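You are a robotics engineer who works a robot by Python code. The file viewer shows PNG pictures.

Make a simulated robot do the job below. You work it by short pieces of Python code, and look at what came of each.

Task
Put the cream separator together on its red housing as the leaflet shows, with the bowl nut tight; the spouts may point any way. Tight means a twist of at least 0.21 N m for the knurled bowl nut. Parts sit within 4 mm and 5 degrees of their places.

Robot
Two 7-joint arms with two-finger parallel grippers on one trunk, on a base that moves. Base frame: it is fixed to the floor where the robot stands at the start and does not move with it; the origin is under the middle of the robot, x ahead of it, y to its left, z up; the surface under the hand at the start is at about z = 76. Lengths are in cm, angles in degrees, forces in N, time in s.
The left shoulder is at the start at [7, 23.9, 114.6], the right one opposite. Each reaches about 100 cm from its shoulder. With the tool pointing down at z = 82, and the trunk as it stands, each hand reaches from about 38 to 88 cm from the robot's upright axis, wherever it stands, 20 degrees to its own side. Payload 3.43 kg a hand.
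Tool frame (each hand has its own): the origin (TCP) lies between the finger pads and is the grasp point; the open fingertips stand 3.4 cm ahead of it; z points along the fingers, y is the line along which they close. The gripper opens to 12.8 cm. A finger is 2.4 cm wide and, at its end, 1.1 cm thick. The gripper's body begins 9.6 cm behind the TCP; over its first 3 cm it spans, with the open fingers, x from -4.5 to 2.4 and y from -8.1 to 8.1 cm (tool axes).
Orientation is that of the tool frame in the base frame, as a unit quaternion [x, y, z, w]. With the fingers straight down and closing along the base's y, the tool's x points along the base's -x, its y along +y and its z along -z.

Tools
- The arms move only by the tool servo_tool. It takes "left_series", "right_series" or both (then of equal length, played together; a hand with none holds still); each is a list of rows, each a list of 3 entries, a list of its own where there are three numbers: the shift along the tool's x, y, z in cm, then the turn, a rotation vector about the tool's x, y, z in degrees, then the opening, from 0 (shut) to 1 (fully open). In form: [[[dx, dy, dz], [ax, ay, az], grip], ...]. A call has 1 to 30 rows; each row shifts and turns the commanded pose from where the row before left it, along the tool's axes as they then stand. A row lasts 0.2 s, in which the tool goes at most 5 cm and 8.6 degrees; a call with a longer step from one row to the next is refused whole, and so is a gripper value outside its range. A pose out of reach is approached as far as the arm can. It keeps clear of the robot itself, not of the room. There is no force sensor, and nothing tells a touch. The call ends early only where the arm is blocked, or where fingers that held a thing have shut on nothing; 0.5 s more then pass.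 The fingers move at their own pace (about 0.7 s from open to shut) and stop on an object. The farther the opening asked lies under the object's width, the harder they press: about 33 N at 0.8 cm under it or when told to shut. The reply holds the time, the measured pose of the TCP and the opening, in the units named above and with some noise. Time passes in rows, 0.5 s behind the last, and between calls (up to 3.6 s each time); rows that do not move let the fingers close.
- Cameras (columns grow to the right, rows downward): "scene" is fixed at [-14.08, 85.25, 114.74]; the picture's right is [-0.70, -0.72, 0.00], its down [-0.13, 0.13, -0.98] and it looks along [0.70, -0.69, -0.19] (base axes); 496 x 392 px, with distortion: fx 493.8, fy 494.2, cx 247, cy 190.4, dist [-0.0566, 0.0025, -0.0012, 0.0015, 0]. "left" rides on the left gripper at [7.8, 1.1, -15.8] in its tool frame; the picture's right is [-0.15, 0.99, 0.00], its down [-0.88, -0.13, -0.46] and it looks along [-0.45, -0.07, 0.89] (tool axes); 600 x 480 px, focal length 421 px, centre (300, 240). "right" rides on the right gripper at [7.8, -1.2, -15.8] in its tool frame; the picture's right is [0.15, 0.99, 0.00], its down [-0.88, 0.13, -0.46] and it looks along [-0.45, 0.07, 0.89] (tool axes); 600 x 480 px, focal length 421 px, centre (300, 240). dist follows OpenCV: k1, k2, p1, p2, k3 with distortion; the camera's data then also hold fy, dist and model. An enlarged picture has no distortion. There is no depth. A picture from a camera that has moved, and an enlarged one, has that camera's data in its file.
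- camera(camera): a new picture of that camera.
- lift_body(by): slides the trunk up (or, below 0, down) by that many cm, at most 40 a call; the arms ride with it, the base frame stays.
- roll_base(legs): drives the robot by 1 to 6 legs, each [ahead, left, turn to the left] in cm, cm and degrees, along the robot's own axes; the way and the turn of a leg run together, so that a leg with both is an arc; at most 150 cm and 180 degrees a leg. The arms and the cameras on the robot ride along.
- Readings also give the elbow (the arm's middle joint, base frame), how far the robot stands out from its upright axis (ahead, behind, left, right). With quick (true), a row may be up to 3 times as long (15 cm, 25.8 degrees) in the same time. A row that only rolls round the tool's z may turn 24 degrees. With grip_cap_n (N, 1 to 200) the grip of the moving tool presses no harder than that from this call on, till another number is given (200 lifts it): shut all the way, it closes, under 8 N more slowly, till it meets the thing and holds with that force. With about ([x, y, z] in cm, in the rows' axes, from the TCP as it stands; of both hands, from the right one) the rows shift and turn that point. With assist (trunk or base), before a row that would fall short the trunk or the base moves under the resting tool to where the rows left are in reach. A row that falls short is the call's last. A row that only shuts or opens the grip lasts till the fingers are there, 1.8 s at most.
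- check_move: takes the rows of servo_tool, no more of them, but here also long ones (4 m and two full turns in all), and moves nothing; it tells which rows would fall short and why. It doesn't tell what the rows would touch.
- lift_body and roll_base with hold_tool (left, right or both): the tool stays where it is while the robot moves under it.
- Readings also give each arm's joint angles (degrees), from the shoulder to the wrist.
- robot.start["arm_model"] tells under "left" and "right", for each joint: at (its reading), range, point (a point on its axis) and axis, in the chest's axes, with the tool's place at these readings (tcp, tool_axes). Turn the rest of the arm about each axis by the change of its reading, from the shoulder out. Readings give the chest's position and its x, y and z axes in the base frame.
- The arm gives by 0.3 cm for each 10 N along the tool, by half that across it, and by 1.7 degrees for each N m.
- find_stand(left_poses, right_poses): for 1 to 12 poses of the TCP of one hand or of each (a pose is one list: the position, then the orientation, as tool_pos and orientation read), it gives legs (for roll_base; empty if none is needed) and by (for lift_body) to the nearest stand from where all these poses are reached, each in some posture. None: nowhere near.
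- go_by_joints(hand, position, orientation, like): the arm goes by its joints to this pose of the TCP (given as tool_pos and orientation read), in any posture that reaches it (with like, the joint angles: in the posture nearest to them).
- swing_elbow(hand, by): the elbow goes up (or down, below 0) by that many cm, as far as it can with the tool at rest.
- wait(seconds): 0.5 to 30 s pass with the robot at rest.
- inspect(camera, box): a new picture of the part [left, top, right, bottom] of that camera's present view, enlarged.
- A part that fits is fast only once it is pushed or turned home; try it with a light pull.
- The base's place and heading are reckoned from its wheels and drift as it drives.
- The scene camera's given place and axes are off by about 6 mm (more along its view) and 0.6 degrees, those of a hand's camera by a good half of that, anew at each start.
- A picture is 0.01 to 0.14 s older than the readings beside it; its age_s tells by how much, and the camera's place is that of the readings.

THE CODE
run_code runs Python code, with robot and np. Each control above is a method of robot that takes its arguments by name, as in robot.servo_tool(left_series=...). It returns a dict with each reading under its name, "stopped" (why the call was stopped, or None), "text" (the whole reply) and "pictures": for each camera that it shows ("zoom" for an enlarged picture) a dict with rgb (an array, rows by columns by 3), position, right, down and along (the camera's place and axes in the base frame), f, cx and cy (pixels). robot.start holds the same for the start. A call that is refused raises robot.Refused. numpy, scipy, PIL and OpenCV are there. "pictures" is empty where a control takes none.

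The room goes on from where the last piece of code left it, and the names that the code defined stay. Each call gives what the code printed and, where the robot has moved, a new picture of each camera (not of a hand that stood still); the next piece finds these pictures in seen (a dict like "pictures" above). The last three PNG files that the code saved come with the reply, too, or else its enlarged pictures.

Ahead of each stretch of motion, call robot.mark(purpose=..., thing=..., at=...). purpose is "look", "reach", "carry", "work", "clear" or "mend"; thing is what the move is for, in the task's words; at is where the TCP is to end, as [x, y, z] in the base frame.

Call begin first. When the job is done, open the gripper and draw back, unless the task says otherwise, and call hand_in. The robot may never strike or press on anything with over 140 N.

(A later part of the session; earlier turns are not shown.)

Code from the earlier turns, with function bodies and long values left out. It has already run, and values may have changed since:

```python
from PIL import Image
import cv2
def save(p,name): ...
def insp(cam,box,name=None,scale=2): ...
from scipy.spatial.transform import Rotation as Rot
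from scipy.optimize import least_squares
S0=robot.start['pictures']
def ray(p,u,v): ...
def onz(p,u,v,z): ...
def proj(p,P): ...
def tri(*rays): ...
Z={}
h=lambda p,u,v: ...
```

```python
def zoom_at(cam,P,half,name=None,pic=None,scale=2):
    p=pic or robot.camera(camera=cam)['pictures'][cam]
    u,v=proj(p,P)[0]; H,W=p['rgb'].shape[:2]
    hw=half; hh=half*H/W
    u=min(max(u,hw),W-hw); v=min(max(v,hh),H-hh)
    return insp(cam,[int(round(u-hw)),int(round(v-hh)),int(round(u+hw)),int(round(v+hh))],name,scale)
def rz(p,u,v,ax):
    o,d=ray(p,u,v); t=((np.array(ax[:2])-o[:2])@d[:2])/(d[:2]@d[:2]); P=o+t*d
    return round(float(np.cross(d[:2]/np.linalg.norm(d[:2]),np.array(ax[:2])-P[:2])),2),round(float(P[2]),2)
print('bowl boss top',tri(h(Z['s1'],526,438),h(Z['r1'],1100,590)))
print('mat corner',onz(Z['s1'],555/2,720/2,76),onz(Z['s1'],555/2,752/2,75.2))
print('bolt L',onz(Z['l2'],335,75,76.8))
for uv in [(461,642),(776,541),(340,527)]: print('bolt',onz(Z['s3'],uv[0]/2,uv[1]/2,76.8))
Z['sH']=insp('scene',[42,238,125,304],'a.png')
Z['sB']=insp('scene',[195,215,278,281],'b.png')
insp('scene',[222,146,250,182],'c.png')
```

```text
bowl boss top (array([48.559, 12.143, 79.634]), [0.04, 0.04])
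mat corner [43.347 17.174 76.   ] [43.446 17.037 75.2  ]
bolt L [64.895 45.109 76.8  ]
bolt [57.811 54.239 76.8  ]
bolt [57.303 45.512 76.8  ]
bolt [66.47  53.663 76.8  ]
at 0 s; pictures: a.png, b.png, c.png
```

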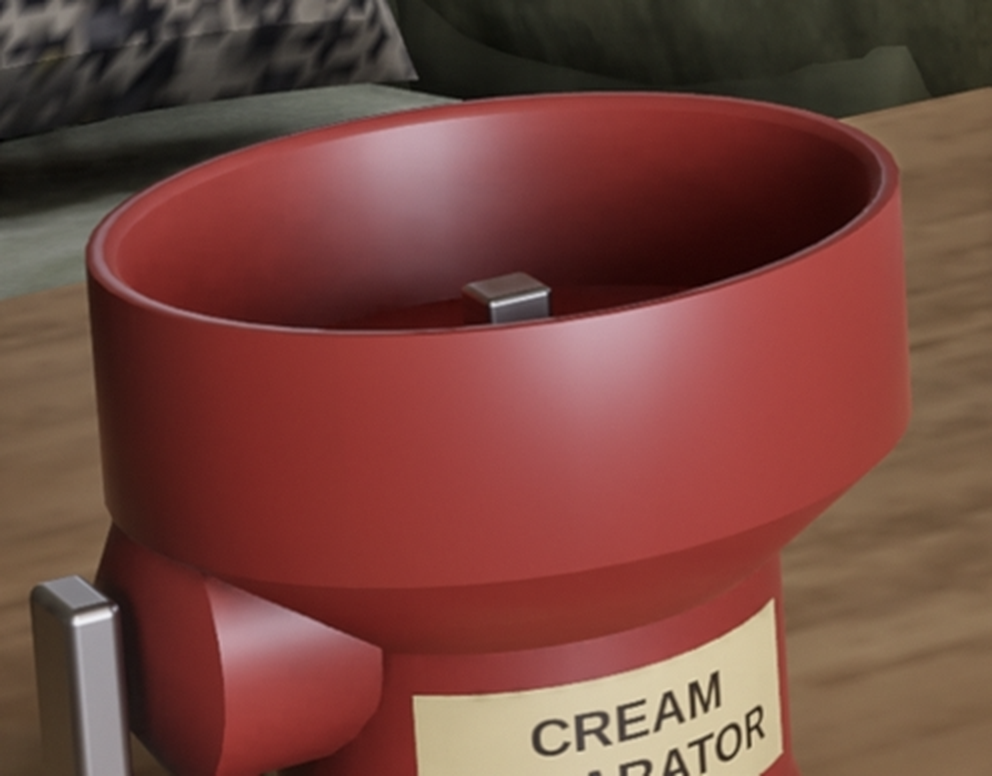

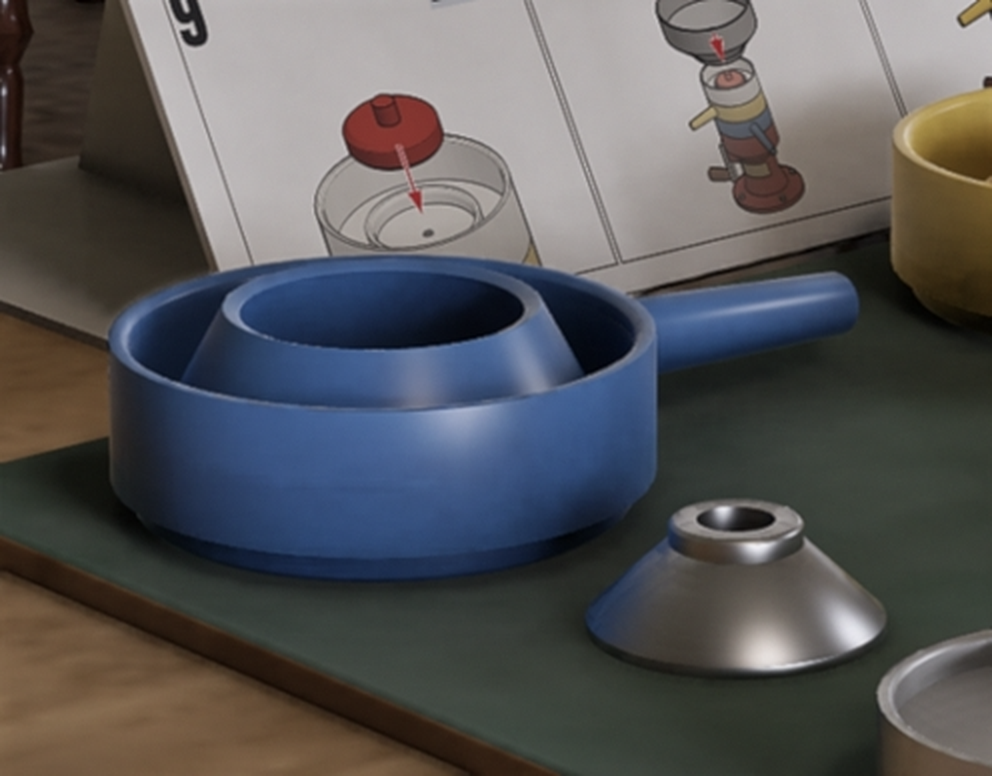

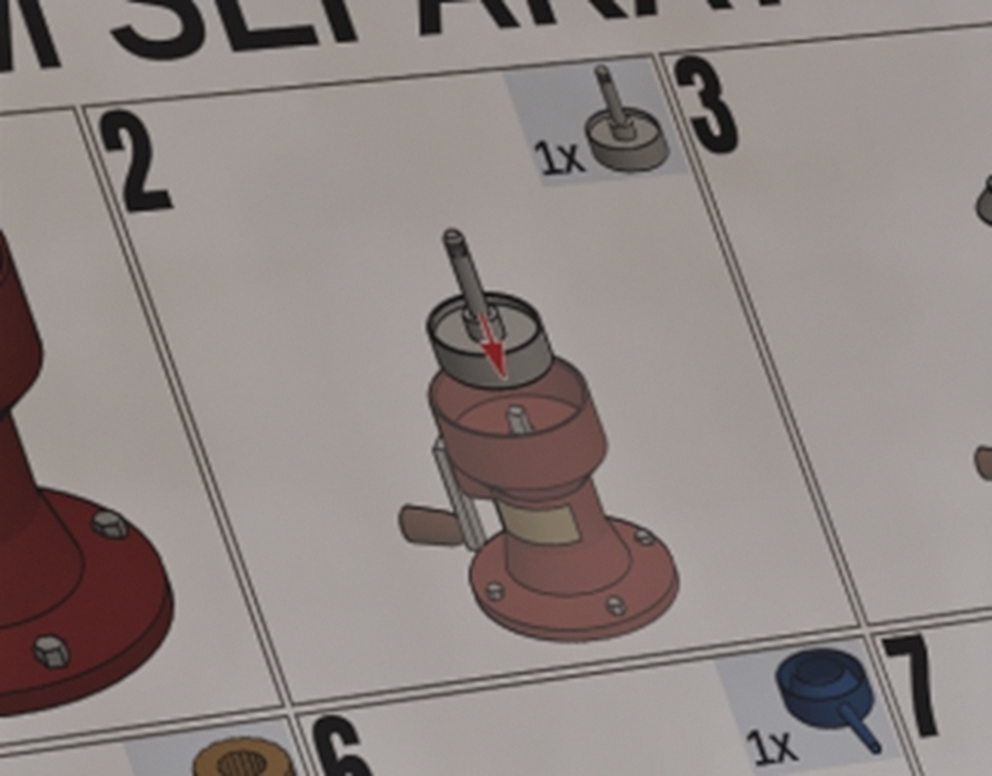

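```python
def rz(p,u,v,ax,s=2):
    o,d=ray(p,u/s,v/s); t=((np.array(ax[:2])-o[:2])@d[:2])/(d[:2]@d[:2]); P=o+t*d
    return round(float(np.linalg.norm(np.array(ax[:2])-P[:2])),2),round(float(P[2]),2)
def show(n,p,ax,pts): print(n,[rz(p,u,v,ax) for u,v in pts])
show('bowl',Z['s1'],(48.56,12.14),[(351,472),(703,472),(353,570),(701,570),(471,438),(582,438),(471,497),(581,497),(497,430),(558,430),(497,222),(561,222),(529,208),(498,262)])
show('disc1',Z['sB'],(60.17,9.1),[(586,622),(886,622),(669,520),(804,520),(669,540),(697,518),(776,518)])
show('hood',Z['s1'],(57.27,-5.5),[(640,115),(768,115),(640,150),(768,150),(565,236),(838,236),(836,312),(676,115),(731,115)])
show('nut',Z['s2'],(49,-7.63),[(93,625),(93,672),(120,624),(168,624)])
show('peg',Z['s2'],(45.8,-16.7),[(371,562),(449,562),(371,626),(391,548),(431,548),(411,538)])
show('float',Z['s2'],(46.1,-42.2),[(713,432),(885,440),(885,460),(780,393),(821,393),(780,422)])
print('white',tri(h(Z['s2'],274,392),h(Z['r4'],967,325)))
print('yellow',tri(h(Z['s1'],548,52),h(Z['l1'],178,688),ray(S0['right'],346,286)))
print('blue',tri(h(Z['sB'],381,308),h(Z['l1'],1061,592)))
print('tank',tri(h(Z['s2'],369,126),h(Z['r4'],364,520)))
show('white',Z['s2'],(56.5,-24.5),[(97,388),(451,398),(96,480),(445,497),(120,510),(425,517)])
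show('yellow',Z['s1'],(70,-14),[(361,50),(737,50),(361,145),(385,165)])
show('blue',Z['sB'],(71,8),[(109,345),(657,325),(110,485),(657,475),(140,520),(222,310),(540,305),(240,310),(523,308)])
show('tank',Z['s2'],(65,-45),[(104,118),(636,137),(104,235),(630,255),(205,338),(512,350),(497,368)])
show('hous',Z['sH'],(61.3,49.5),[(87,260),(900,175),(105,505),(911,420),(508,286)])
show('hous',Z['s3'],(61.3,49.5),[(272,620),(828,525),(274,650),(828,560)])
q=[0,1,0,0]
print(robot.find_stand(left_poses=[[61.3,49.5,95]+q,[61.3,49.5,115]+q,[46,-42,81]+q,[58,-37,86]+q,[47,2.5,82]+q,[70,-14,80]+q])['text'])
```

```text
bowl [(4.0, 78.77), (3.97, 79.03), (3.93, 76.41), (3.98, 76.69), (1.28, 79.62), (1.23, 79.7), (1.26, 78.2), (1.24, 78.29), (0.69, 79.82), (0.69, 79.87), (0.76, 84.74), (0.67, 84.78), (0.05, 85.09), (0.73, 83.81)]
disc1 [(3.22, 76.5), (2.57, 76.53), (1.62, 78.54), (0.97, 78.56), (1.62, 78.14), (1.08, 78.58), (0.43, 78.59)]
hood [(2.0, 81.88), (1.39, 82.0), (1.98, 80.9), (1.42, 81.03), (3.94, 78.45), (3.33, 78.74), (3.34, 76.61), (1.05, 81.9), (0.41, 81.96)]
nut [(1.55, 77.7), (1.5, 76.28), (0.79, 77.78), (0.57, 77.87)]
peg [(1.29, 78.3), (0.96, 78.48), (1.2, 76.31), (0.73, 78.78), (0.42, 78.87), (0.17, 79.13)]
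float [(2.98, 77.02), (2.57, 77.28), (2.61, 76.58), (0.9, 78.59), (0.42, 78.72), (0.83, 77.57)]
white (array([ 55.603, -24.491,  80.14 ]), [0.26, 0.26])
yellow (array([ 69.961, -13.811,  79.816]), [0.27, 0.39, 0.27])
blue (array([70.617,  8.842, 80.506]), [0.34, 0.34])
tank (array([ 63.933, -43.627,  85.038]), [0.5, 0.5])
white [(5.22, 79.93), (6.12, 80.31), (5.15, 76.77), (6.1, 76.96), (4.33, 75.77), (5.5, 76.23)]
yellow [(5.94, 79.58), (5.35, 79.86), (5.91, 76.6), (5.18, 75.97)]
blue [(6.31, 79.61), (4.98, 79.87), (6.34, 76.6), (4.98, 76.64), (5.73, 75.82), (3.98, 80.27), (2.57, 80.28), (3.61, 80.26), (2.22, 80.21)]
tank [(10.12, 84.79), (9.32, 85.02), (9.97, 80.22), (9.36, 80.55), (6.02, 76.29), (5.34, 76.54), (4.83, 75.8)]
hous [(5.99, 88.44), (5.2, 88.47), (6.01, 84.79), (5.17, 84.67), (0.38, 87.28)]
hous [(7.6, 76.03), (6.85, 76.43), (7.61, 75.18), (6.8, 75.39)]
legs: [[0.0, -7.5, 0.0], [0.0, 0.0, -30.0]]
by: 0.0
at 0 s; pictures: scene
```

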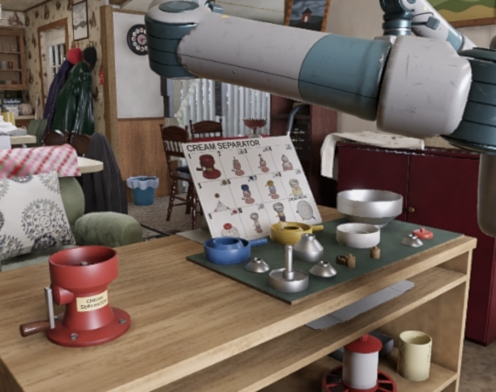

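```python
AM=robot.start['arm_model']
def fk(hand,q,chest=np.array([0.46,-0.12,114.58])):
    m=AM[hand]; R=np.eye(3); t=np.zeros(3); pts=[]
    for i in range(7):
        p=np.array(m['point'][i]); a=np.array(m['axis'][i]); a=a/np.linalg.norm(a)
        pts.append(R@p+t+chest)
        Ri=Rot.from_rotvec(a*np.radians(q[i]-m['at'][i])).as_matrix()
        t=t+R@(p-Ri@p); R=R@Ri
    return R@np.array(m['tcp'])+t+chest, R@np.array(m['tool_axes']).T, np.array(pts)
def Rd(yaw): return (Rot.from_euler('z',yaw,degrees=True)*Rot.from_quat([0,1,0,0])).as_matrix()
def ik(hand,P,R,q0,chest):
    lo,hi=np.array(AM[hand]['range']).T
    def f(q):
        p,r,_=fk(hand,q,chest); return np.r_[p-P,Rot.from_matrix(r@R.T).as_rotvec()*57,0.003*(q-q0)*np.array([1,1,1,1,1,1,.1])]
    s=least_squares(f,np.clip(q0,lo+.1,hi-.1),bounds=(lo,hi)); return s.x,np.linalg.norm(s.fun[:6])
q0=np.array(AM['left']['at'])
for dy,dz in [(-15,0),(-15,8)]:
    ch=np.array([0.46,-0.12+dy,114.58+dz]); print(dy,dz)
    for n,P in [('bowl',(48.6,12,84)),('bowlup',(48.6,12,100)),('peg',(47,2.5,82)),('H',(61.5,50,95)),('Hup',(61.5,50,104)),('Htank',(55,45,113)),('float',(46,-42,81)),('floatup',(46,-42,100)),('tank',(57,-37,85)),('tankup',(57,-37,110)),('yel',(70,-14,80))]:
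        q,e=ik('left',np.array(P),Rd(0),q0,ch); print(n,q.round(0),round(e,2),'elbow',fk('left',q,ch)[2][3].round(0))
# table front edge and leaflet
for uv in [(475,240),(300,313),(120,390)]: print(onz(S0['scene'],*uv,75.2))
print('leaf bottom',onz(S0['left'],212,187,75.3),onz(S0['right'],180,292,75.3))
print('leaf stand',onz(S0['left'],236,303,75.3))
o,d=ray(S0['scene'],183,144); print(o+d*(8-o[1])/d[1])
```

```text
-15 0
bowl [ 73.  55. -80. 124.  79. -92.  68.] 0.0 elbow [ 33.  42. 107.]
bowlup [  87.   54.  -71.  124.   98. -105.   71.] 0.0 elbow [ 35.  42. 114.]
peg [ 71.  42. -82. 126.  76. -94.  82.] 0.0 elbow [ 39.  35. 104.]
H [ 86.  65. -76.  64.  84. -99.  -1.] 0.0 elbow [ 28.  46. 114.]
Hup [  95.   62.  -75.   60.   82. -108.   -3.] 0.0 elbow [ 30.  45. 118.]
Htank [ 113.   68.  -88.   78.   94. -115.   11.] 0.0 elbow [ 24.  47. 122.]
float [ 75. -19. -90.  75.  75. -91.  94.] 0.0 elbow [ 45.  -8. 105.]
floatup [  92.  -20.  -77.   75.   89. -102.   96.] 0.0 elbow [ 46.  -9. 117.]
tank [ 80. -14. -85.  65.  78. -93.  78.] 0.0 elbow [ 47.  -5. 108.]
tankup [ 101.  -17.  -73.   57.   92. -107.   76.] 0.0 elbow [ 46.  -7. 123.]
yel [ 76.   9. -83.  66.  76. -89.  56.] 0.0 elbow [ 49.  12. 105.]
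-15 8
bowl [ 66.  54. -85. 120.  71. -85.  67.] 0.0 elbow [ 33.  42. 112.]
bowlup [ 80.  55. -75. 125.  89. -99.  70.] 0.0 elbow [ 34.  42. 119.]
peg [ 64.  42. -87. 121.  67. -88.  79.] 0.0 elbow [ 38.  35. 108.]
H [ 78.  65. -78.  64.  85. -90.  -1.] 0.0 elbow [ 28.  46. 119.]
Hup [  87.   64.  -76.   64.   84. -100.   -1.] 0.0 elbow [ 28.  46. 122.]
Htank [  94.   71.  -73.   84.   89. -111.   12.] 0.0 elbow [ 24.  48. 125.]
float [ 68. -19. -94.  70.  70. -86.  91.] 0.0 elbow [ 43.  -8. 108.]
floatup [ 85. -19. -83.  77.  83. -98.  96.] 0.0 elbow [ 46.  -8. 119.]
tank [ 73. -15. -89.  61.  73. -87.  76.] 0.0 elbow [ 46.  -5. 111.]
tankup [  94.  -15.  -77.   63.   88. -103.   79.] 0.0 elbow [ 47.  -5. 126.]
yel [ 71.   7. -85.  60.  72. -83.  53.] 0.0 elbow [ 48.  11. 109.]
[ 35.664 -52.938  75.2  ]
[40.137 18.516 75.2  ]
[41.438 55.453 75.2  ]
leaf bottom [79.528  4.264 75.3  ] [ 77.965 -38.121  75.3  ]
leaf stand [98.973  3.375 75.3  ]
[ 88.658   8.    102.529]
at 0 s; pictures: none, as the robot has not moved
```

```python
for i in range(3):
    r=robot.camera(camera='left'); print(r.keys(), r['text'][:300]); p=r['pictures']['left']; print(p['position'],repr(list(p['along'])))
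r=robot.check_move(left_series=[[[0,0,1],[0,0,0],1]]); print(r.keys(),r['text'])
ch=np.array([0.46,-15.12,114.58]); qr=np.array(AM['right']['at'])
def Rt(yaw,tilt): return Rd(yaw)@Rot.from_euler('y',-tilt,degrees=True).as_matrix()
CAMT={'left':dict(position=[7.8,1.1,-15.8],right=[-.146,.989,0],down=[-.881,-.13,-.455],along=[-.45,-.067,.891]),'right':dict(position=[7.8,-1.2,-15.8],right=[.146,.989,0],down=[-.881,.13,-.455],along=[-.45,.067,.891])}
def vcam(hand,P,R):
    c=CAMT[hand]; return dict(position=P+R@np.array(c['position']),right=R@np.array(c['right']),down=R@np.array(c['down']),along=R@np.array(c['along']),f=421,cx=300,cy=240)
for P,yaw,tilt in [((38,-68,108),65,40),((42,-68,105),70,40),((45,-70,108),70,38),((45,-68,112),70,38)]:
    P=np.array(P,float); R=Rt(yaw,tilt); q,e=ik('right',P,R,qr,ch); print(P,R[:,2],q.round(0),round(e,2),fk('right',q,ch)[2][3].round(0))
    print(proj(vcam('right',P,R),np.array([[61.5,50,88],[61.5,50,110],[48.6,12,80],[46,-42,78],[70,-14,78]])).round(0).tolist())
```

```text
dict_keys(['stopped', 'text', 'taken', 'pictures']) taken
[ 61.71  19.15 130.09] [np.float64(0.4497), np.float64(-0.067), np.float64(-0.8907)]
dict_keys(['stopped', 'text', 'taken', 'pictures']) taken
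[ 61.71  19.15 130.09] [np.float64(0.4497), np.float64(-0.067), np.float64(-0.8907)]
dict_keys(['stopped', 'text', 'taken', 'pictures']) taken
[ 61.71  19.15 130.09] [np.float64(0.4497), np.float64(-0.067), np.float64(-0.8907)]
dict_keys(['stopped', 'text', 'every row is in reach', 'pictures']) every row is in reach
[ 38. -68. 108.] [ 0.272  0.583 -0.766] [  33.   61.   33.  133.  -53.  115. -172.] 17.77 [ 20. -77. 100.]
[[353.0, 334.0], [350.0, 407.0], [375.0, 268.0], [327.0, 110.0], [250.0, 218.0]]
[ 42. -68. 105.] [ 0.22   0.604 -0.766] [  37.   57.   26.  134.  -55.  115. -172.] 21.57 [ 23. -76.  99.]
[[332.0, 341.0], [328.0, 416.0], [362.0, 279.0], [338.0, 125.0], [240.0, 226.0]]
[ 45. -70. 108.] [ 0.211  0.579 -0.788] [  45.   60.   18.  130.  -56.  115. -172.] 23.31 [ 24. -76. 102.]
[[342.0, 347.0], [339.0, 421.0], [374.0, 282.0], [363.0, 125.0], [258.0, 228.0]]
[ 45. -68. 112.] [ 0.211  0.579 -0.788] [  51.   60.   14.  127.  -55.  115. -172.] 20.69 [ 25. -77. 104.]
[[342.0, 333.0], [338.0, 406.0], [374.0, 264.0], [362.0, 91.0], [257.0, 206.0]]
at 0 s; pictures: scene
```

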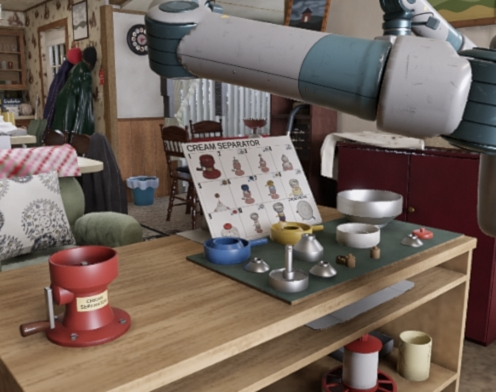

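```python
mask=np.zeros((480,600),np.uint8)
cv2.fillPoly(mask,[np.array([[0,245],[135,160],[165,165],[165,215],[55,342],[480,392],[418,255],[430,200],[455,205],[600,365],[600,480],[0,480]])],1)
mask=cv2.dilate(mask,np.ones((25,25),np.uint8))
def vis(c,Ps):
    uv=proj(c,Ps); return np.array([15<u<585 and 15<v<465 and not mask[int(v),int(u)] for u,v in uv])
Hs=np.array([[61.5+a,50,z] for z in (86,95,102,110) for a in(-6,6)]); Ms=np.array([[48.6,12,82],[60,9,78],[47,2.5,79],[45,-34,78],[57,-5.5,82],[49,-7.6,77],[46,-42,78],[56,-24,80],[70,-14,80],[71,9,80]])
res=[]
for P in [(42,-68,112),(40,-70,108)]:
  P=np.array(P,float)
  for rx in range(20,70,5):
    for ry in range(-50,10,5):
      for rz_ in range(-30,50,10):
        R=Rot.from_rotvec(np.radians([rx,ry,rz_])).as_matrix()@Rd(0); c=vcam('right',P,R)
        if vis(c,Hs).all(): res.append((np.linalg.norm([rx,ry,rz_])-3*vis(c,Ms).sum(),vis(c,Ms).sum(),P,(rx,ry,rz_)))
res.sort(key=lambda a:a[0])
for s,n,P,rv in res[:14]:
    R=Rot.from_rotvec(np.radians(rv)).as_matrix()@Rd(0); q,e=ik('right',P,R,qr,ch); print(round(s),n,P,rv,q.round(0),round(e,1),fk('right',q,ch)[2][3].round(0),fk('right',q,ch)[2][5].round(0),proj(vcam('right',P,R),[61.5,50,92]).round(0))
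print(onz(S0['scene'],480,345,0))
```

```text
17 10 [ 42. -68. 112.] (45, -10, 10) [ 170.   94. -143.   94.  -46.  103. -172.] 0.6 [  9. -82. 113.] [ 39. -85. 128.] [[505. 188.]]
18 10 [ 42. -68. 112.] (45, -15, 10) [ 170.   97. -140.   95.  -48.  101. -172.] 0.2 [  9. -82. 111.] [ 38. -85. 128.] [[509. 167.]]
20 10 [ 42. -68. 112.] (50, 0, 0) [  92.   89.  -73.   88.  -39.  104. -166.] 0.0 [ 10. -82. 116.] [ 42. -86. 127.] [[496. 164.]]
20 10 [ 42. -68. 112.] (50, -5, 0) [  94.   92.  -74.   90.  -39.   99. -168.] 0.0 [  9. -82. 116.] [ 40. -86. 127.] [[499. 143.]]
21 10 [ 42. -68. 112.] (50, -10, 0) [  95.   94.  -76.   93.  -39.   95. -170.] 0.0 [  7. -82. 115.] [ 38. -86. 127.] [[504. 121.]]
23 10 [ 42. -68. 112.] (50, -15, 10) [ 170.   99. -140.   94.  -45.  101. -172.] 0.7 [  9. -82. 110.] [ 38. -86. 127.] [[475. 153.]]
23 10 [ 40. -70. 108.] (50, -15, 10) [ 170.  106. -136.   95.  -50.  107. -172.] 1.1 [  8. -81. 105.] [ 36. -88. 123.] [[484. 165.]]
24 10 [ 40. -70. 108.] (40, -30, 20) [ 170.  113. -124.  111.  -59.  105. -172.] 5.8 [  6. -79. 100.] [ 29. -82. 125.] [[519. 187.]]
24 9 [ 42. -68. 112.] (40, -25, 20) [ 170.  104. -129.  107.  -54.  101. -172.] 4.4 [  8. -81. 106.] [ 33. -81. 129.] [[509. 192.]]
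25 10 [ 40. -70. 108.] (50, -20, 10) [ 170.  109. -133.   97.  -52.  106. -172.] 1.1 [  7. -80. 103.] [ 34. -88. 122.] [[489. 144.]]
25 10 [ 42. -68. 112.] (55, 0, 0) [  91.   90.  -74.   86.  -34.  103. -168.] 0.0 [ 10. -82. 116.] [ 42. -87. 126.] [[460. 155.]]
25 10 [ 40. -70. 108.] (55, 0, 0) [ 136.   94. -121.   86.  -37.  104. -172.] 0.0 [  8. -82. 113.] [ 40. -89. 122.] [[473. 164.]]
25 10 [ 42. -68. 112.] (55, -5, 0) [  93.   92.  -76.   89.  -34.   99. -170.] 0.0 [  8. -82. 116.] [ 40. -87. 125.] [[463. 133.]]
25 10 [ 40. -70. 108.] (55, -5, 0) [ 139.   97. -122.   89.  -39.  102. -172.] 0.0 [  7. -82. 112.] [ 38. -89. 121.] [[475. 143.]]
[  60.099 -140.815    0.   ]
at 0 s; pictures: none, as the robot has not moved
```

```python
ST=dict(robot.start); LOG=[]
def upd(r):
    ST.update({k:v for k,v in r.items() if k!='pictures'}); LOG.append({k:v for k,v in r.items() if k not in('pictures','text')}); return r
def pose(hand='left'): return np.array(ST[hand+'_tool_pos'],float),Rot.from_quat(ST[hand+'_orientation']).as_matrix()
def status(hand='left'):
    P,R=pose(hand); yaw=np.degrees(np.arctan2(-R[1,0],-R[0,0]))
    print('t',ST['t'],hand,P,'yaw %.2f'%yaw,'lean',np.degrees(R[:2,2]).round(2),'w',ST[hand+'_width'],'q',ST[hand+'_joint angles'],'stop',ST['stopped'])
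robot.mark(purpose='reach',thing='bowl base',at=[69.5,3.2,114.2])
r=upd(robot.roll_base(legs=[[0,-15,0]])); print(r['text'])
```

```text
t: 1.8
left_tool_pos: [69.42, 3.28, 114.21]
left_orientation: [-0.001, 1.0, 0.002, -0.001]
left_width: 12.82
left_joint angles: [101.4, 24.2, -71.3, 70.3, 92.2, -115.4, 48.3]
left_elbow: [46.46, 24.06, 123.76]
right_tool_pos: [46.43, -38.95, 114.3]
right_orientation: [0.0, 1.0, 0.001, -0.001]
right_width: 12.8
right_joint angles: [101.8, 46.1, -64.1, 118.3, -64.6, 115.1, -100.0]
right_elbow: [37.92, -67.75, 122.32]
trunk travel left (down, up): [-62.6, 31.4]
robot x, y, heading: [0.04, -14.92, -0.1]
stands out: [75.3, 29.9, 47.0, 61.1]
chest position: [0.35, -15.13, 114.49]
chest axes: [[1.0, 0.0023, -0.0044], [-0.0023, 1.0, 0.0016], [0.0044, -0.0016, 1.0]]
at 2 s; pictures: scene, right, left
```

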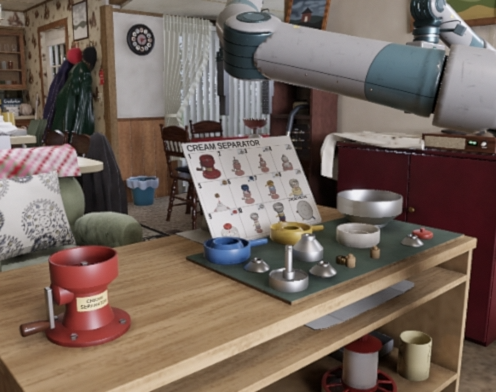

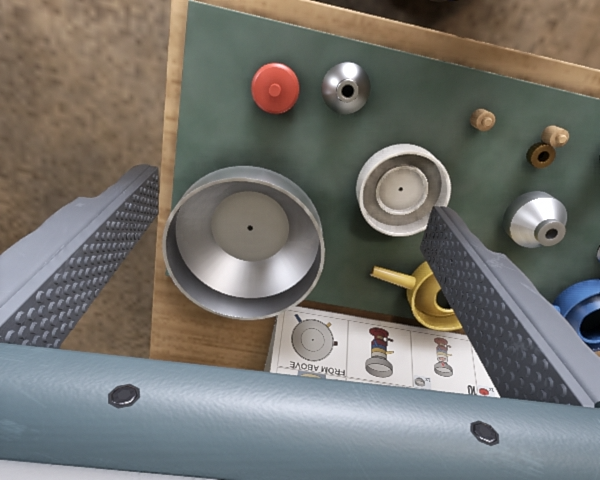

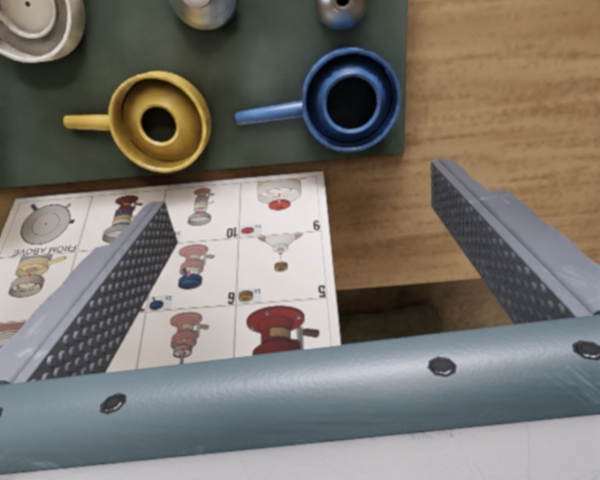

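```python
from scipy import ndimage as ndi
def circ(C,r,th): return np.array(C)+r*np.c_[np.cos(th),np.sin(th),0*th]
def fitc(p,C,r,search=0.7,rtol=0.06,arc=None,sig=1.0):
    """fit a level circle; returns centre (at same range), radius, rms px, inlier share"""
    C=np.array(C,float); im=np.sqrt(p['rgb'].astype(np.float32)+8)*16
    gx=ndi.gaussian_filter(im,(sig,sig,0),order=(0,1,0)); gy=ndi.gaussian_filter(im,(sig,sig,0),order=(1,0,0))
    los=C-p['position']; los/=np.linalg.norm(los); e1=np.cross(p['down'],los); e1/=np.linalg.norm(e1); e2=np.cross(los,e1)
    th=np.linspace(0,2*np.pi,120,endpoint=False) if arc is None else np.radians(np.linspace(arc[0],arc[1],100))+np.arctan2(-los[1],-los[0])
    def pn(C,r):
        a=proj(p,circ(C,r,th)); b=proj(p,circ(C,r,th+1e-3))-a; b/=np.linalg.norm(b,axis=1)[:,None]; return a,np.c_[b[:,1],-b[:,0]]
    def g(pts,n):
        x=(pts[...,0]-.5).astype(np.float32); y=(pts[...,1]-.5).astype(np.float32)
        return np.linalg.norm(cv2.remap(gx,x,y,cv2.INTER_LINEAR)*n[...,0:1]+cv2.remap(gy,x,y,cv2.INTER_LINEAR)*n[...,1:2],axis=-1)
    k=p['f']/((C-p['position'])@p['along']); s=int(search*k); st=max(1,int(np.ceil(s/40)))
    off=np.array([(a,b) for a in range(-s,s+1,st) for b in range(-s,s+1,st)],float); best=(-1,)
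    for rr in np.linspace(r*(1-rtol),r*(1+rtol),max(1,min(15,int(2*r*rtol*k)+1))):
        a,n=pn(C,rr); sc=np.sqrt(np.minimum(g(a[None]+off[:,None],n[None]),25)).mean(1); i=sc.argmax()
        if sc[i]>best[0]: best=(sc[i],rr,off[i])
    u=proj(p,C)[0]+best[2]; o,d=ray(p,*u); C=o+d*np.linalg.norm(C-o); r=best[1]
    for w in (3,2,1.5):
        a,n=pn(C,r); ts=np.linspace(-w,w,25); G=g(a[:,None]+ts[None,:,None]*n[:,None],n[:,None]); i=G.argmax(1); ok=(i>0)&(i<24)&(G.max(1)>2)
        W=np.maximum(G-0.75*G.max(1)[:,None],0)+1e-9; E=a+((W*ts).sum(1)/W.sum(1))[:,None]*n
        if ok.sum()<10: return C,r,9,0,E
        sol=least_squares(lambda x:((pn(C+x[0]*e1+x[1]*e2,r+x[2])[0]-E)*n).sum(1)[ok],[0,0,0.],loss='soft_l1',f_scale=.4); C=C+sol.x[0]*e1+sol.x[1]*e2; r+=sol.x[2]
    return C,r,float(np.sqrt((sol.fun**2).mean())),ok.mean(),E[ok]
def draw(p,circles,scale=1,label=None):
    im=cv2.resize(np.ascontiguousarray(p['rgb']),None,fx=scale,fy=scale,interpolation=cv2.INTER_CUBIC)
    for C,r in circles:
        for u,v in proj(p,circ(C,r,np.linspace(0,2*np.pi,48,endpoint=False)))*scale-.5: cv2.circle(im,(int(u*16),int(v*16)),16,(0,255,0),-1,cv2.LINE_AA,4)
    if label: cv2.putText(im,label,(5,22),0,.7,(255,255,0),2)
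    return im
def mosaic(ims,name,cols=3,size=(400,320)):
    ims=[cv2.resize(i,size,interpolation=cv2.INTER_AREA) for i in ims]; cols=min(cols,len(ims))
    while len(ims)%cols: ims.append(ims[0]*0)
    Image.fromarray(np.vstack([np.hstack(ims[i:i+cols]) for i in range(0,len(ims),cols)])).save(name)
F={'d1':[60.2,9.1,78.6,.76],'d2':[46.96,2.5,79.4,.76],'d3':[44.9,-33.8,78.5,.76],'hood':[57.2,-5.4,82,1.7],'nut':[49,-7.63,77.77,1.5],'float':[46.1,-42.2,78.65,.65],
'white':[55.6,-24.5,80.1,5.65],'yellow':[70,-13.8,79.8,5.65],'blue':[70.6,8.85,79.8,5.65],'tank':[63.9,-43.6,85,9.7],'bowl':[48.56,12.14,78.9,3.98],'pegA':[46.39,-7.08,78.4,1.13],'pegB':[45.8,-16.7,78.4,1.13],'hous':[61.5,49.9,88.45,5.6],'bluein':[70.6,8.85,80.35,2.91],'yelin':[70,-13.8,79.8,2.1]}
F={k:np.array(v,float) for k,v in F.items()}
CORR={c:np.zeros(6) for c in('scene','left','right')}
VIEWS=[]; OBS=[]
def axes(p):
    A=np.array([p['right'],p['down'],p['along']],float).T; u,_,v=np.linalg.svd(A); return u@v
def cor(p,cam,x=None):
    x=CORR[cam] if x is None else x; A=axes(p); B=A@Rot.from_rotvec(np.radians(x[3:])).as_matrix()
    q=dict(p); q.update(position=np.array(p['position'])+A@x[:3],right=B[:,0],down=B[:,1],along=B[:,2]); return q
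def view(cam):
    p=robot.camera(camera=cam)['pictures'][cam]
    for i,v in enumerate(VIEWS):
        if v['cam']==cam and np.allclose(v['p']['position'],p['position']) and np.allclose(v['p']['along'],p['along']): return i,p
    VIEWS.append(dict(cam=cam,p=p)); return len(VIEWS)-1,p
def zoomc(cam,C,rad,p=None):
    p=p or robot.camera(camera=cam)['pictures'][cam]; pc=cor(p,cam); H,W=p['rgb'].shape[:2]
    uv=proj(pc,circ(C,rad,np.linspace(0,6.28,24))); half=max(W/12,np.ptp(uv[:,0])/2,np.ptp(uv[:,1])/2*W/H); half=min(half,W/2)
    return cor(zoom_at(cam,C,half,None,pc),cam)
def addobs(vi,n,z,C,r=None,w=1):
    D=axes(z).T@(C-z['position'])
    OBS[:]=[o for o in OBS if not(o['v']==vi and o['n']==n)]
    OBS.append(dict(v=vi,n=n,xy=D[:2]/D[2],s=None if r is None else r/np.linalg.norm(D),w=w))
def observe(cam,names,out='a.png',search=.7,rtol=.03,**kw):
    vi,p=view(cam); ims=[]
    for n in names:
        C,r=F[n][:3],F[n][3]; z=zoomc(cam,C,r*1.1+.9,p); C2,r2,rms,sh,E=fitc(z,C,r,search,max(rtol,.04/r) if r<3 else .1/r,**kw)
        print(vi,cam,n,C2,'d',(C2-C).round(2),'r %.3f rms %.2f in %.2f'%(r2,rms,sh)); addobs(vi,n,z,C2,r2); ims.append(draw(z,[(C2,r2)],1,n)); Z[(vi,n)]=z
    mosaic(ims,out,4 if len(ims)>6 else 3); return vi
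observe('scene',list(F),'a.png')
observe('right',['d3','float','tank','white','pegA','pegB','nut','hood'],'b.png')
observe('left',['blue','bluein','yellow','yelin'],'c.png',sig=1.5)
```

```text
0 scene d1 [60.415  9.333 78.553] d [ 0.22  0.23 -0.05] r 0.742 rms 0.29 in 0.96
0 scene d2 [47.02   2.536 79.421] d [0.06 0.04 0.02] r 0.752 rms 0.35 in 0.68
0 scene d3 [ 44.993 -33.758  78.513] d [0.09 0.04 0.01] r 0.670 rms 0.41 in 0.97
0 scene hood [57.423 -5.205 81.947] d [ 0.22  0.19 -0.05] r 1.687 rms 0.35 in 0.93
0 scene nut [49.    -7.625 77.757] d [-0.    0.   -0.01] r 1.514 rms 0.37 in 0.82
0 scene float [ 46.302 -42.107  78.659] d [0.2  0.09 0.01] r 0.635 rms 0.31 in 0.93
0 scene white [ 55.888 -24.364  80.25 ] d [0.29 0.14 0.15] r 5.452 rms 0.51 in 0.77
0 scene yellow [ 70.235 -13.652  79.946] d [0.23 0.15 0.15] r 5.469 rms 0.51 in 0.88
0 scene blue [70.908  9.099 80.005] d [0.31 0.25 0.21] r 5.501 rms 0.40 in 0.72
0 scene tank [ 64.41  -43.346  85.243] d [0.51 0.25 0.24] r 9.561 rms 0.60 in 0.82
0 scene bowl [48.577 12.175 78.858] d [ 0.02  0.04 -0.04] r 3.961 rms 0.60 in 0.87
0 scene pegA [46.493 -7.045 78.481] d [0.1  0.04 0.08] r 1.096 rms 0.45 in 0.84
0 scene pegB [ 45.923 -16.646  78.45 ] d [0.12 0.05 0.05] r 1.087 rms 0.46 in 0.88
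0 scene hous [61.474 49.815 88.49 ] d [-0.03 -0.09  0.04] r 5.539 rms 0.28 in 0.91
0 scene bluein [70.828  9.057 80.454] d [0.23 0.21 0.1 ] r 2.862 rms 0.59 in 0.98
0 scene yelin [ 70.066 -13.675  79.604] d [ 0.07  0.13 -0.2 ] r 2.008 rms 0.71 in 0.80
1 right d3 [ 44.59  -33.424  78.511] d [-0.31  0.38  0.01] r 0.774 rms 0.17 in 1.00
1 right float [ 45.793 -41.842  78.593] d [-0.31  0.36 -0.06] r 0.636 rms 0.52 in 0.91
1 right tank [ 64.274 -43.05   85.171] d [0.37 0.55 0.17] r 9.820 rms 0.45 in 0.95
1 right white [ 55.636 -24.066  80.25 ] d [0.04 0.43 0.15] r 5.695 rms 0.57 in 0.83
1 right pegA [46.191 -6.74  78.589] d [-0.2   0.34  0.19] r 1.109 rms 0.37 in 0.92
1 right pegB [ 45.565 -16.331  78.537] d [-0.23  0.37  0.14] r 1.112 rms 0.28 in 0.97
1 right nut [48.765 -7.33  77.911] d [-0.24  0.3   0.14] r 1.508 rms 0.52 in 0.78
1 right hood [57.249 -5.02  82.295] d [0.05 0.38 0.3 ] r 1.711 rms 0.54 in 0.94
2 left blue [70.281  9.093 79.766] d [-0.32  0.24 -0.03] r 5.694 rms 0.29 in 0.72
2 left bluein [70.266  9.079 80.312] d [-0.33  0.23 -0.04] r 2.932 rms 0.15 in 1.00
2 left yellow [ 69.532 -13.732  79.699] d [-0.47  0.07 -0.1 ] r 5.687 rms 0.40 in 0.81
2 left yelin [ 69.481 -13.609  79.648] d [-0.52  0.19 -0.15] r 2.117 rms 0.19 in 1.00
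at 2 s; pictures: a.png, b.png, c.png
```

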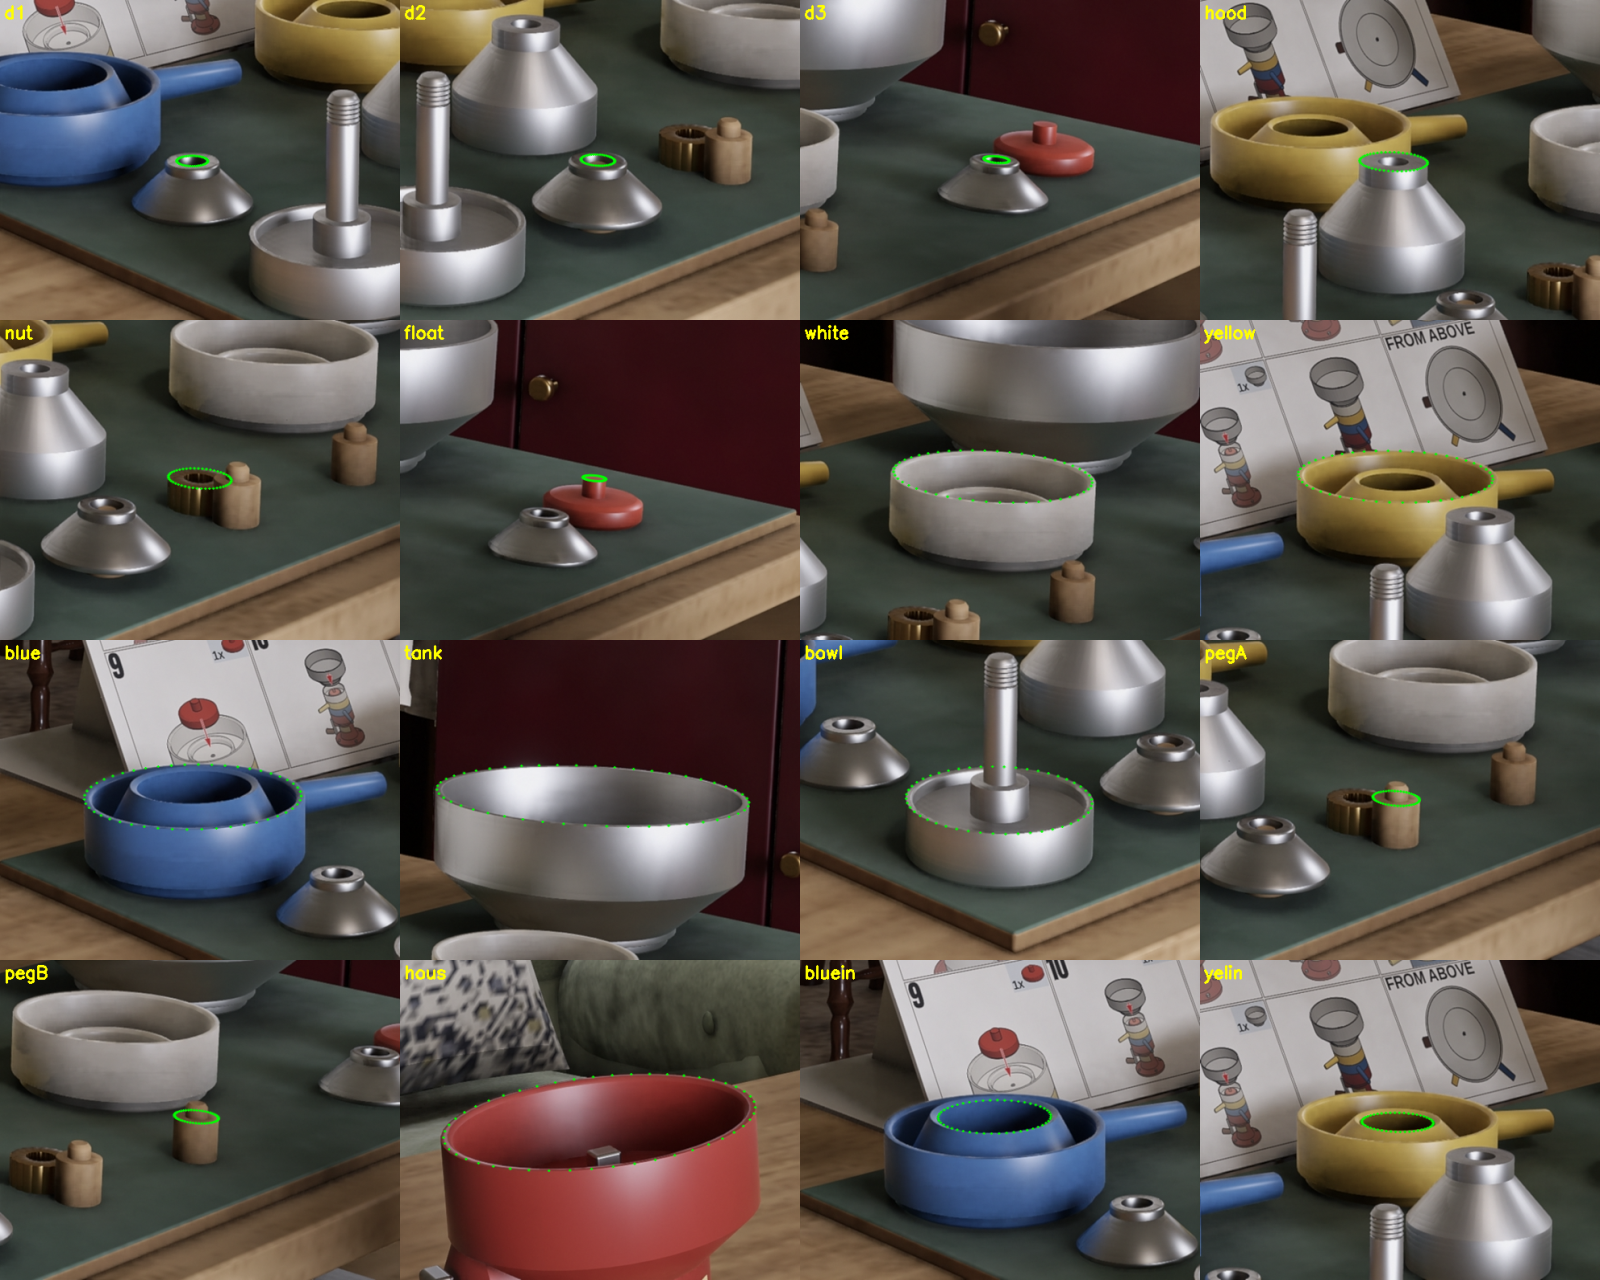

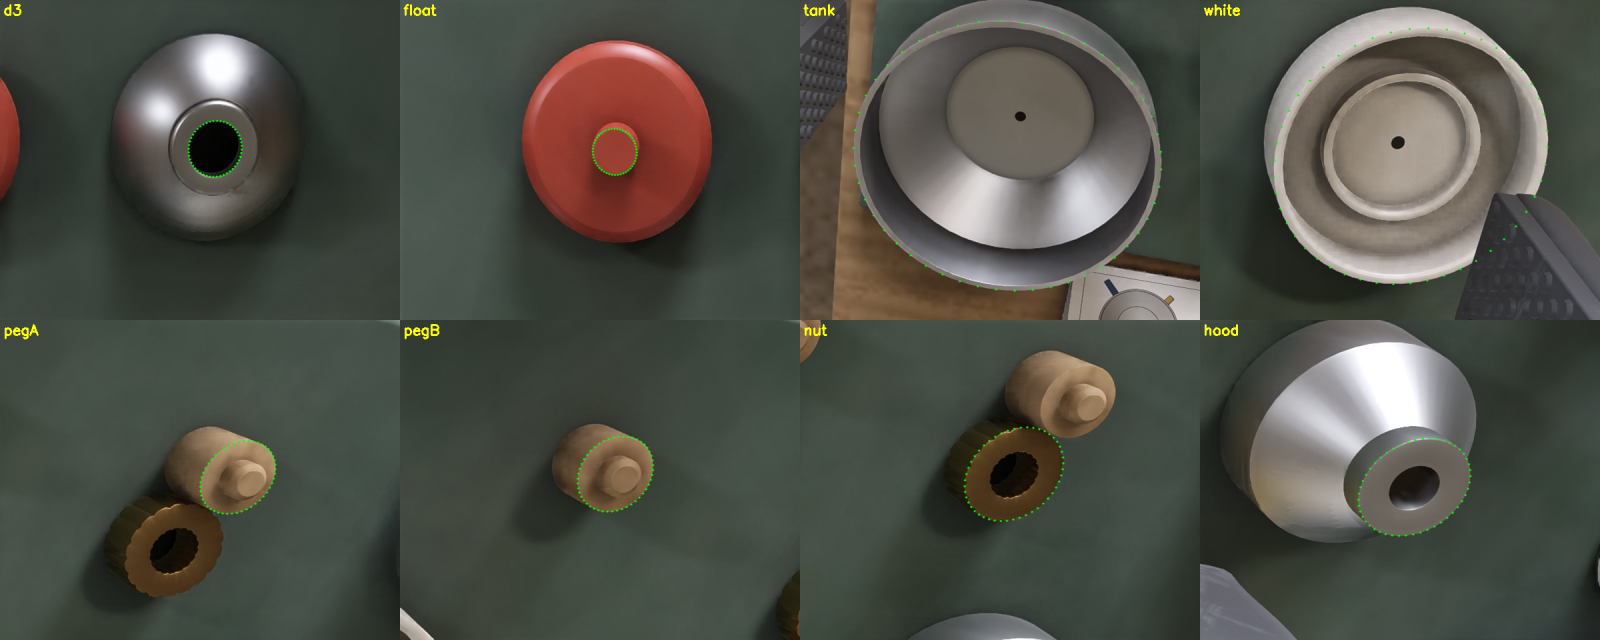

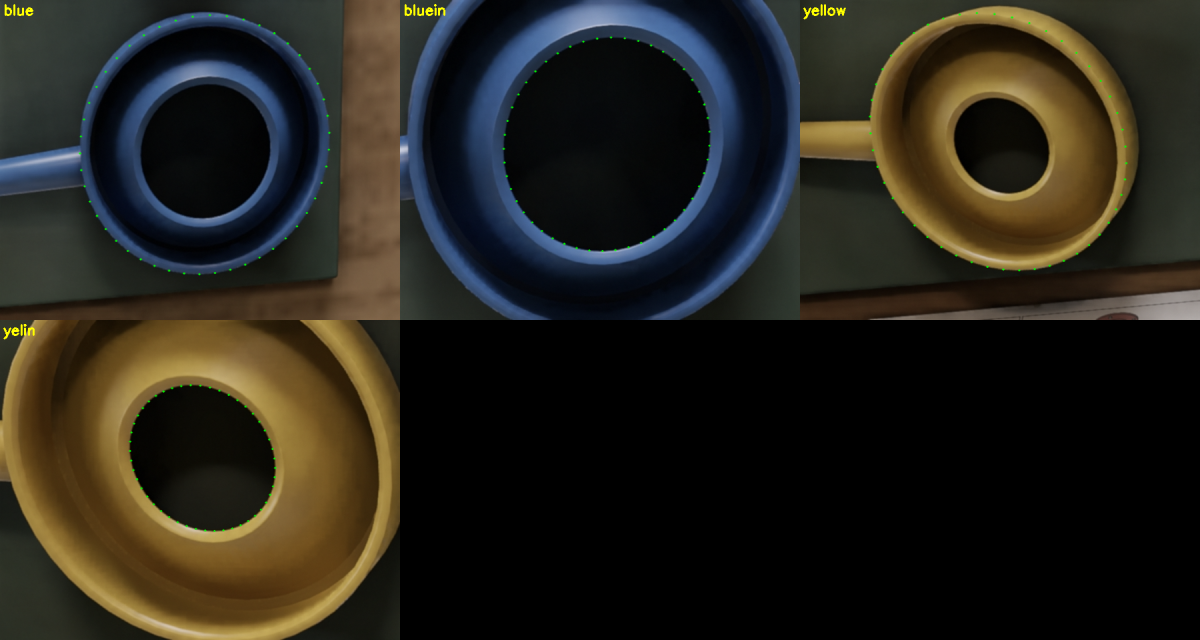

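```python
Z['fL']=insp('left',[115,185,215,265],'a.png'); Z['fR']=insp('left',[395,145,495,225],'b.png')
insp('left',[130,170,340,338],'c.png')
P,R=pose()
for k in('fL','fR'):
    s=-1 if k=='fL' else 1
    print(proj(Z[k],P+np.array([[1.2,s*6.41,3.4],[-1.2,s*6.41,3.4]])@R.T)*2)
print(R.T@(Z['fL']['position']-P),R.T@axes(Z['fL']))
```

```text
[[656.515 189.003]
 [815.507 702.693]]
[[459.434 225.465]
 [461.392 783.483]]
[  7.89    1.079 -15.89 ] [[-0.146 -0.881 -0.451]
 [ 0.989 -0.129 -0.068]
 [ 0.001 -0.456  0.89 ]]
at 2 s; pictures: a.png, b.png, c.png
```

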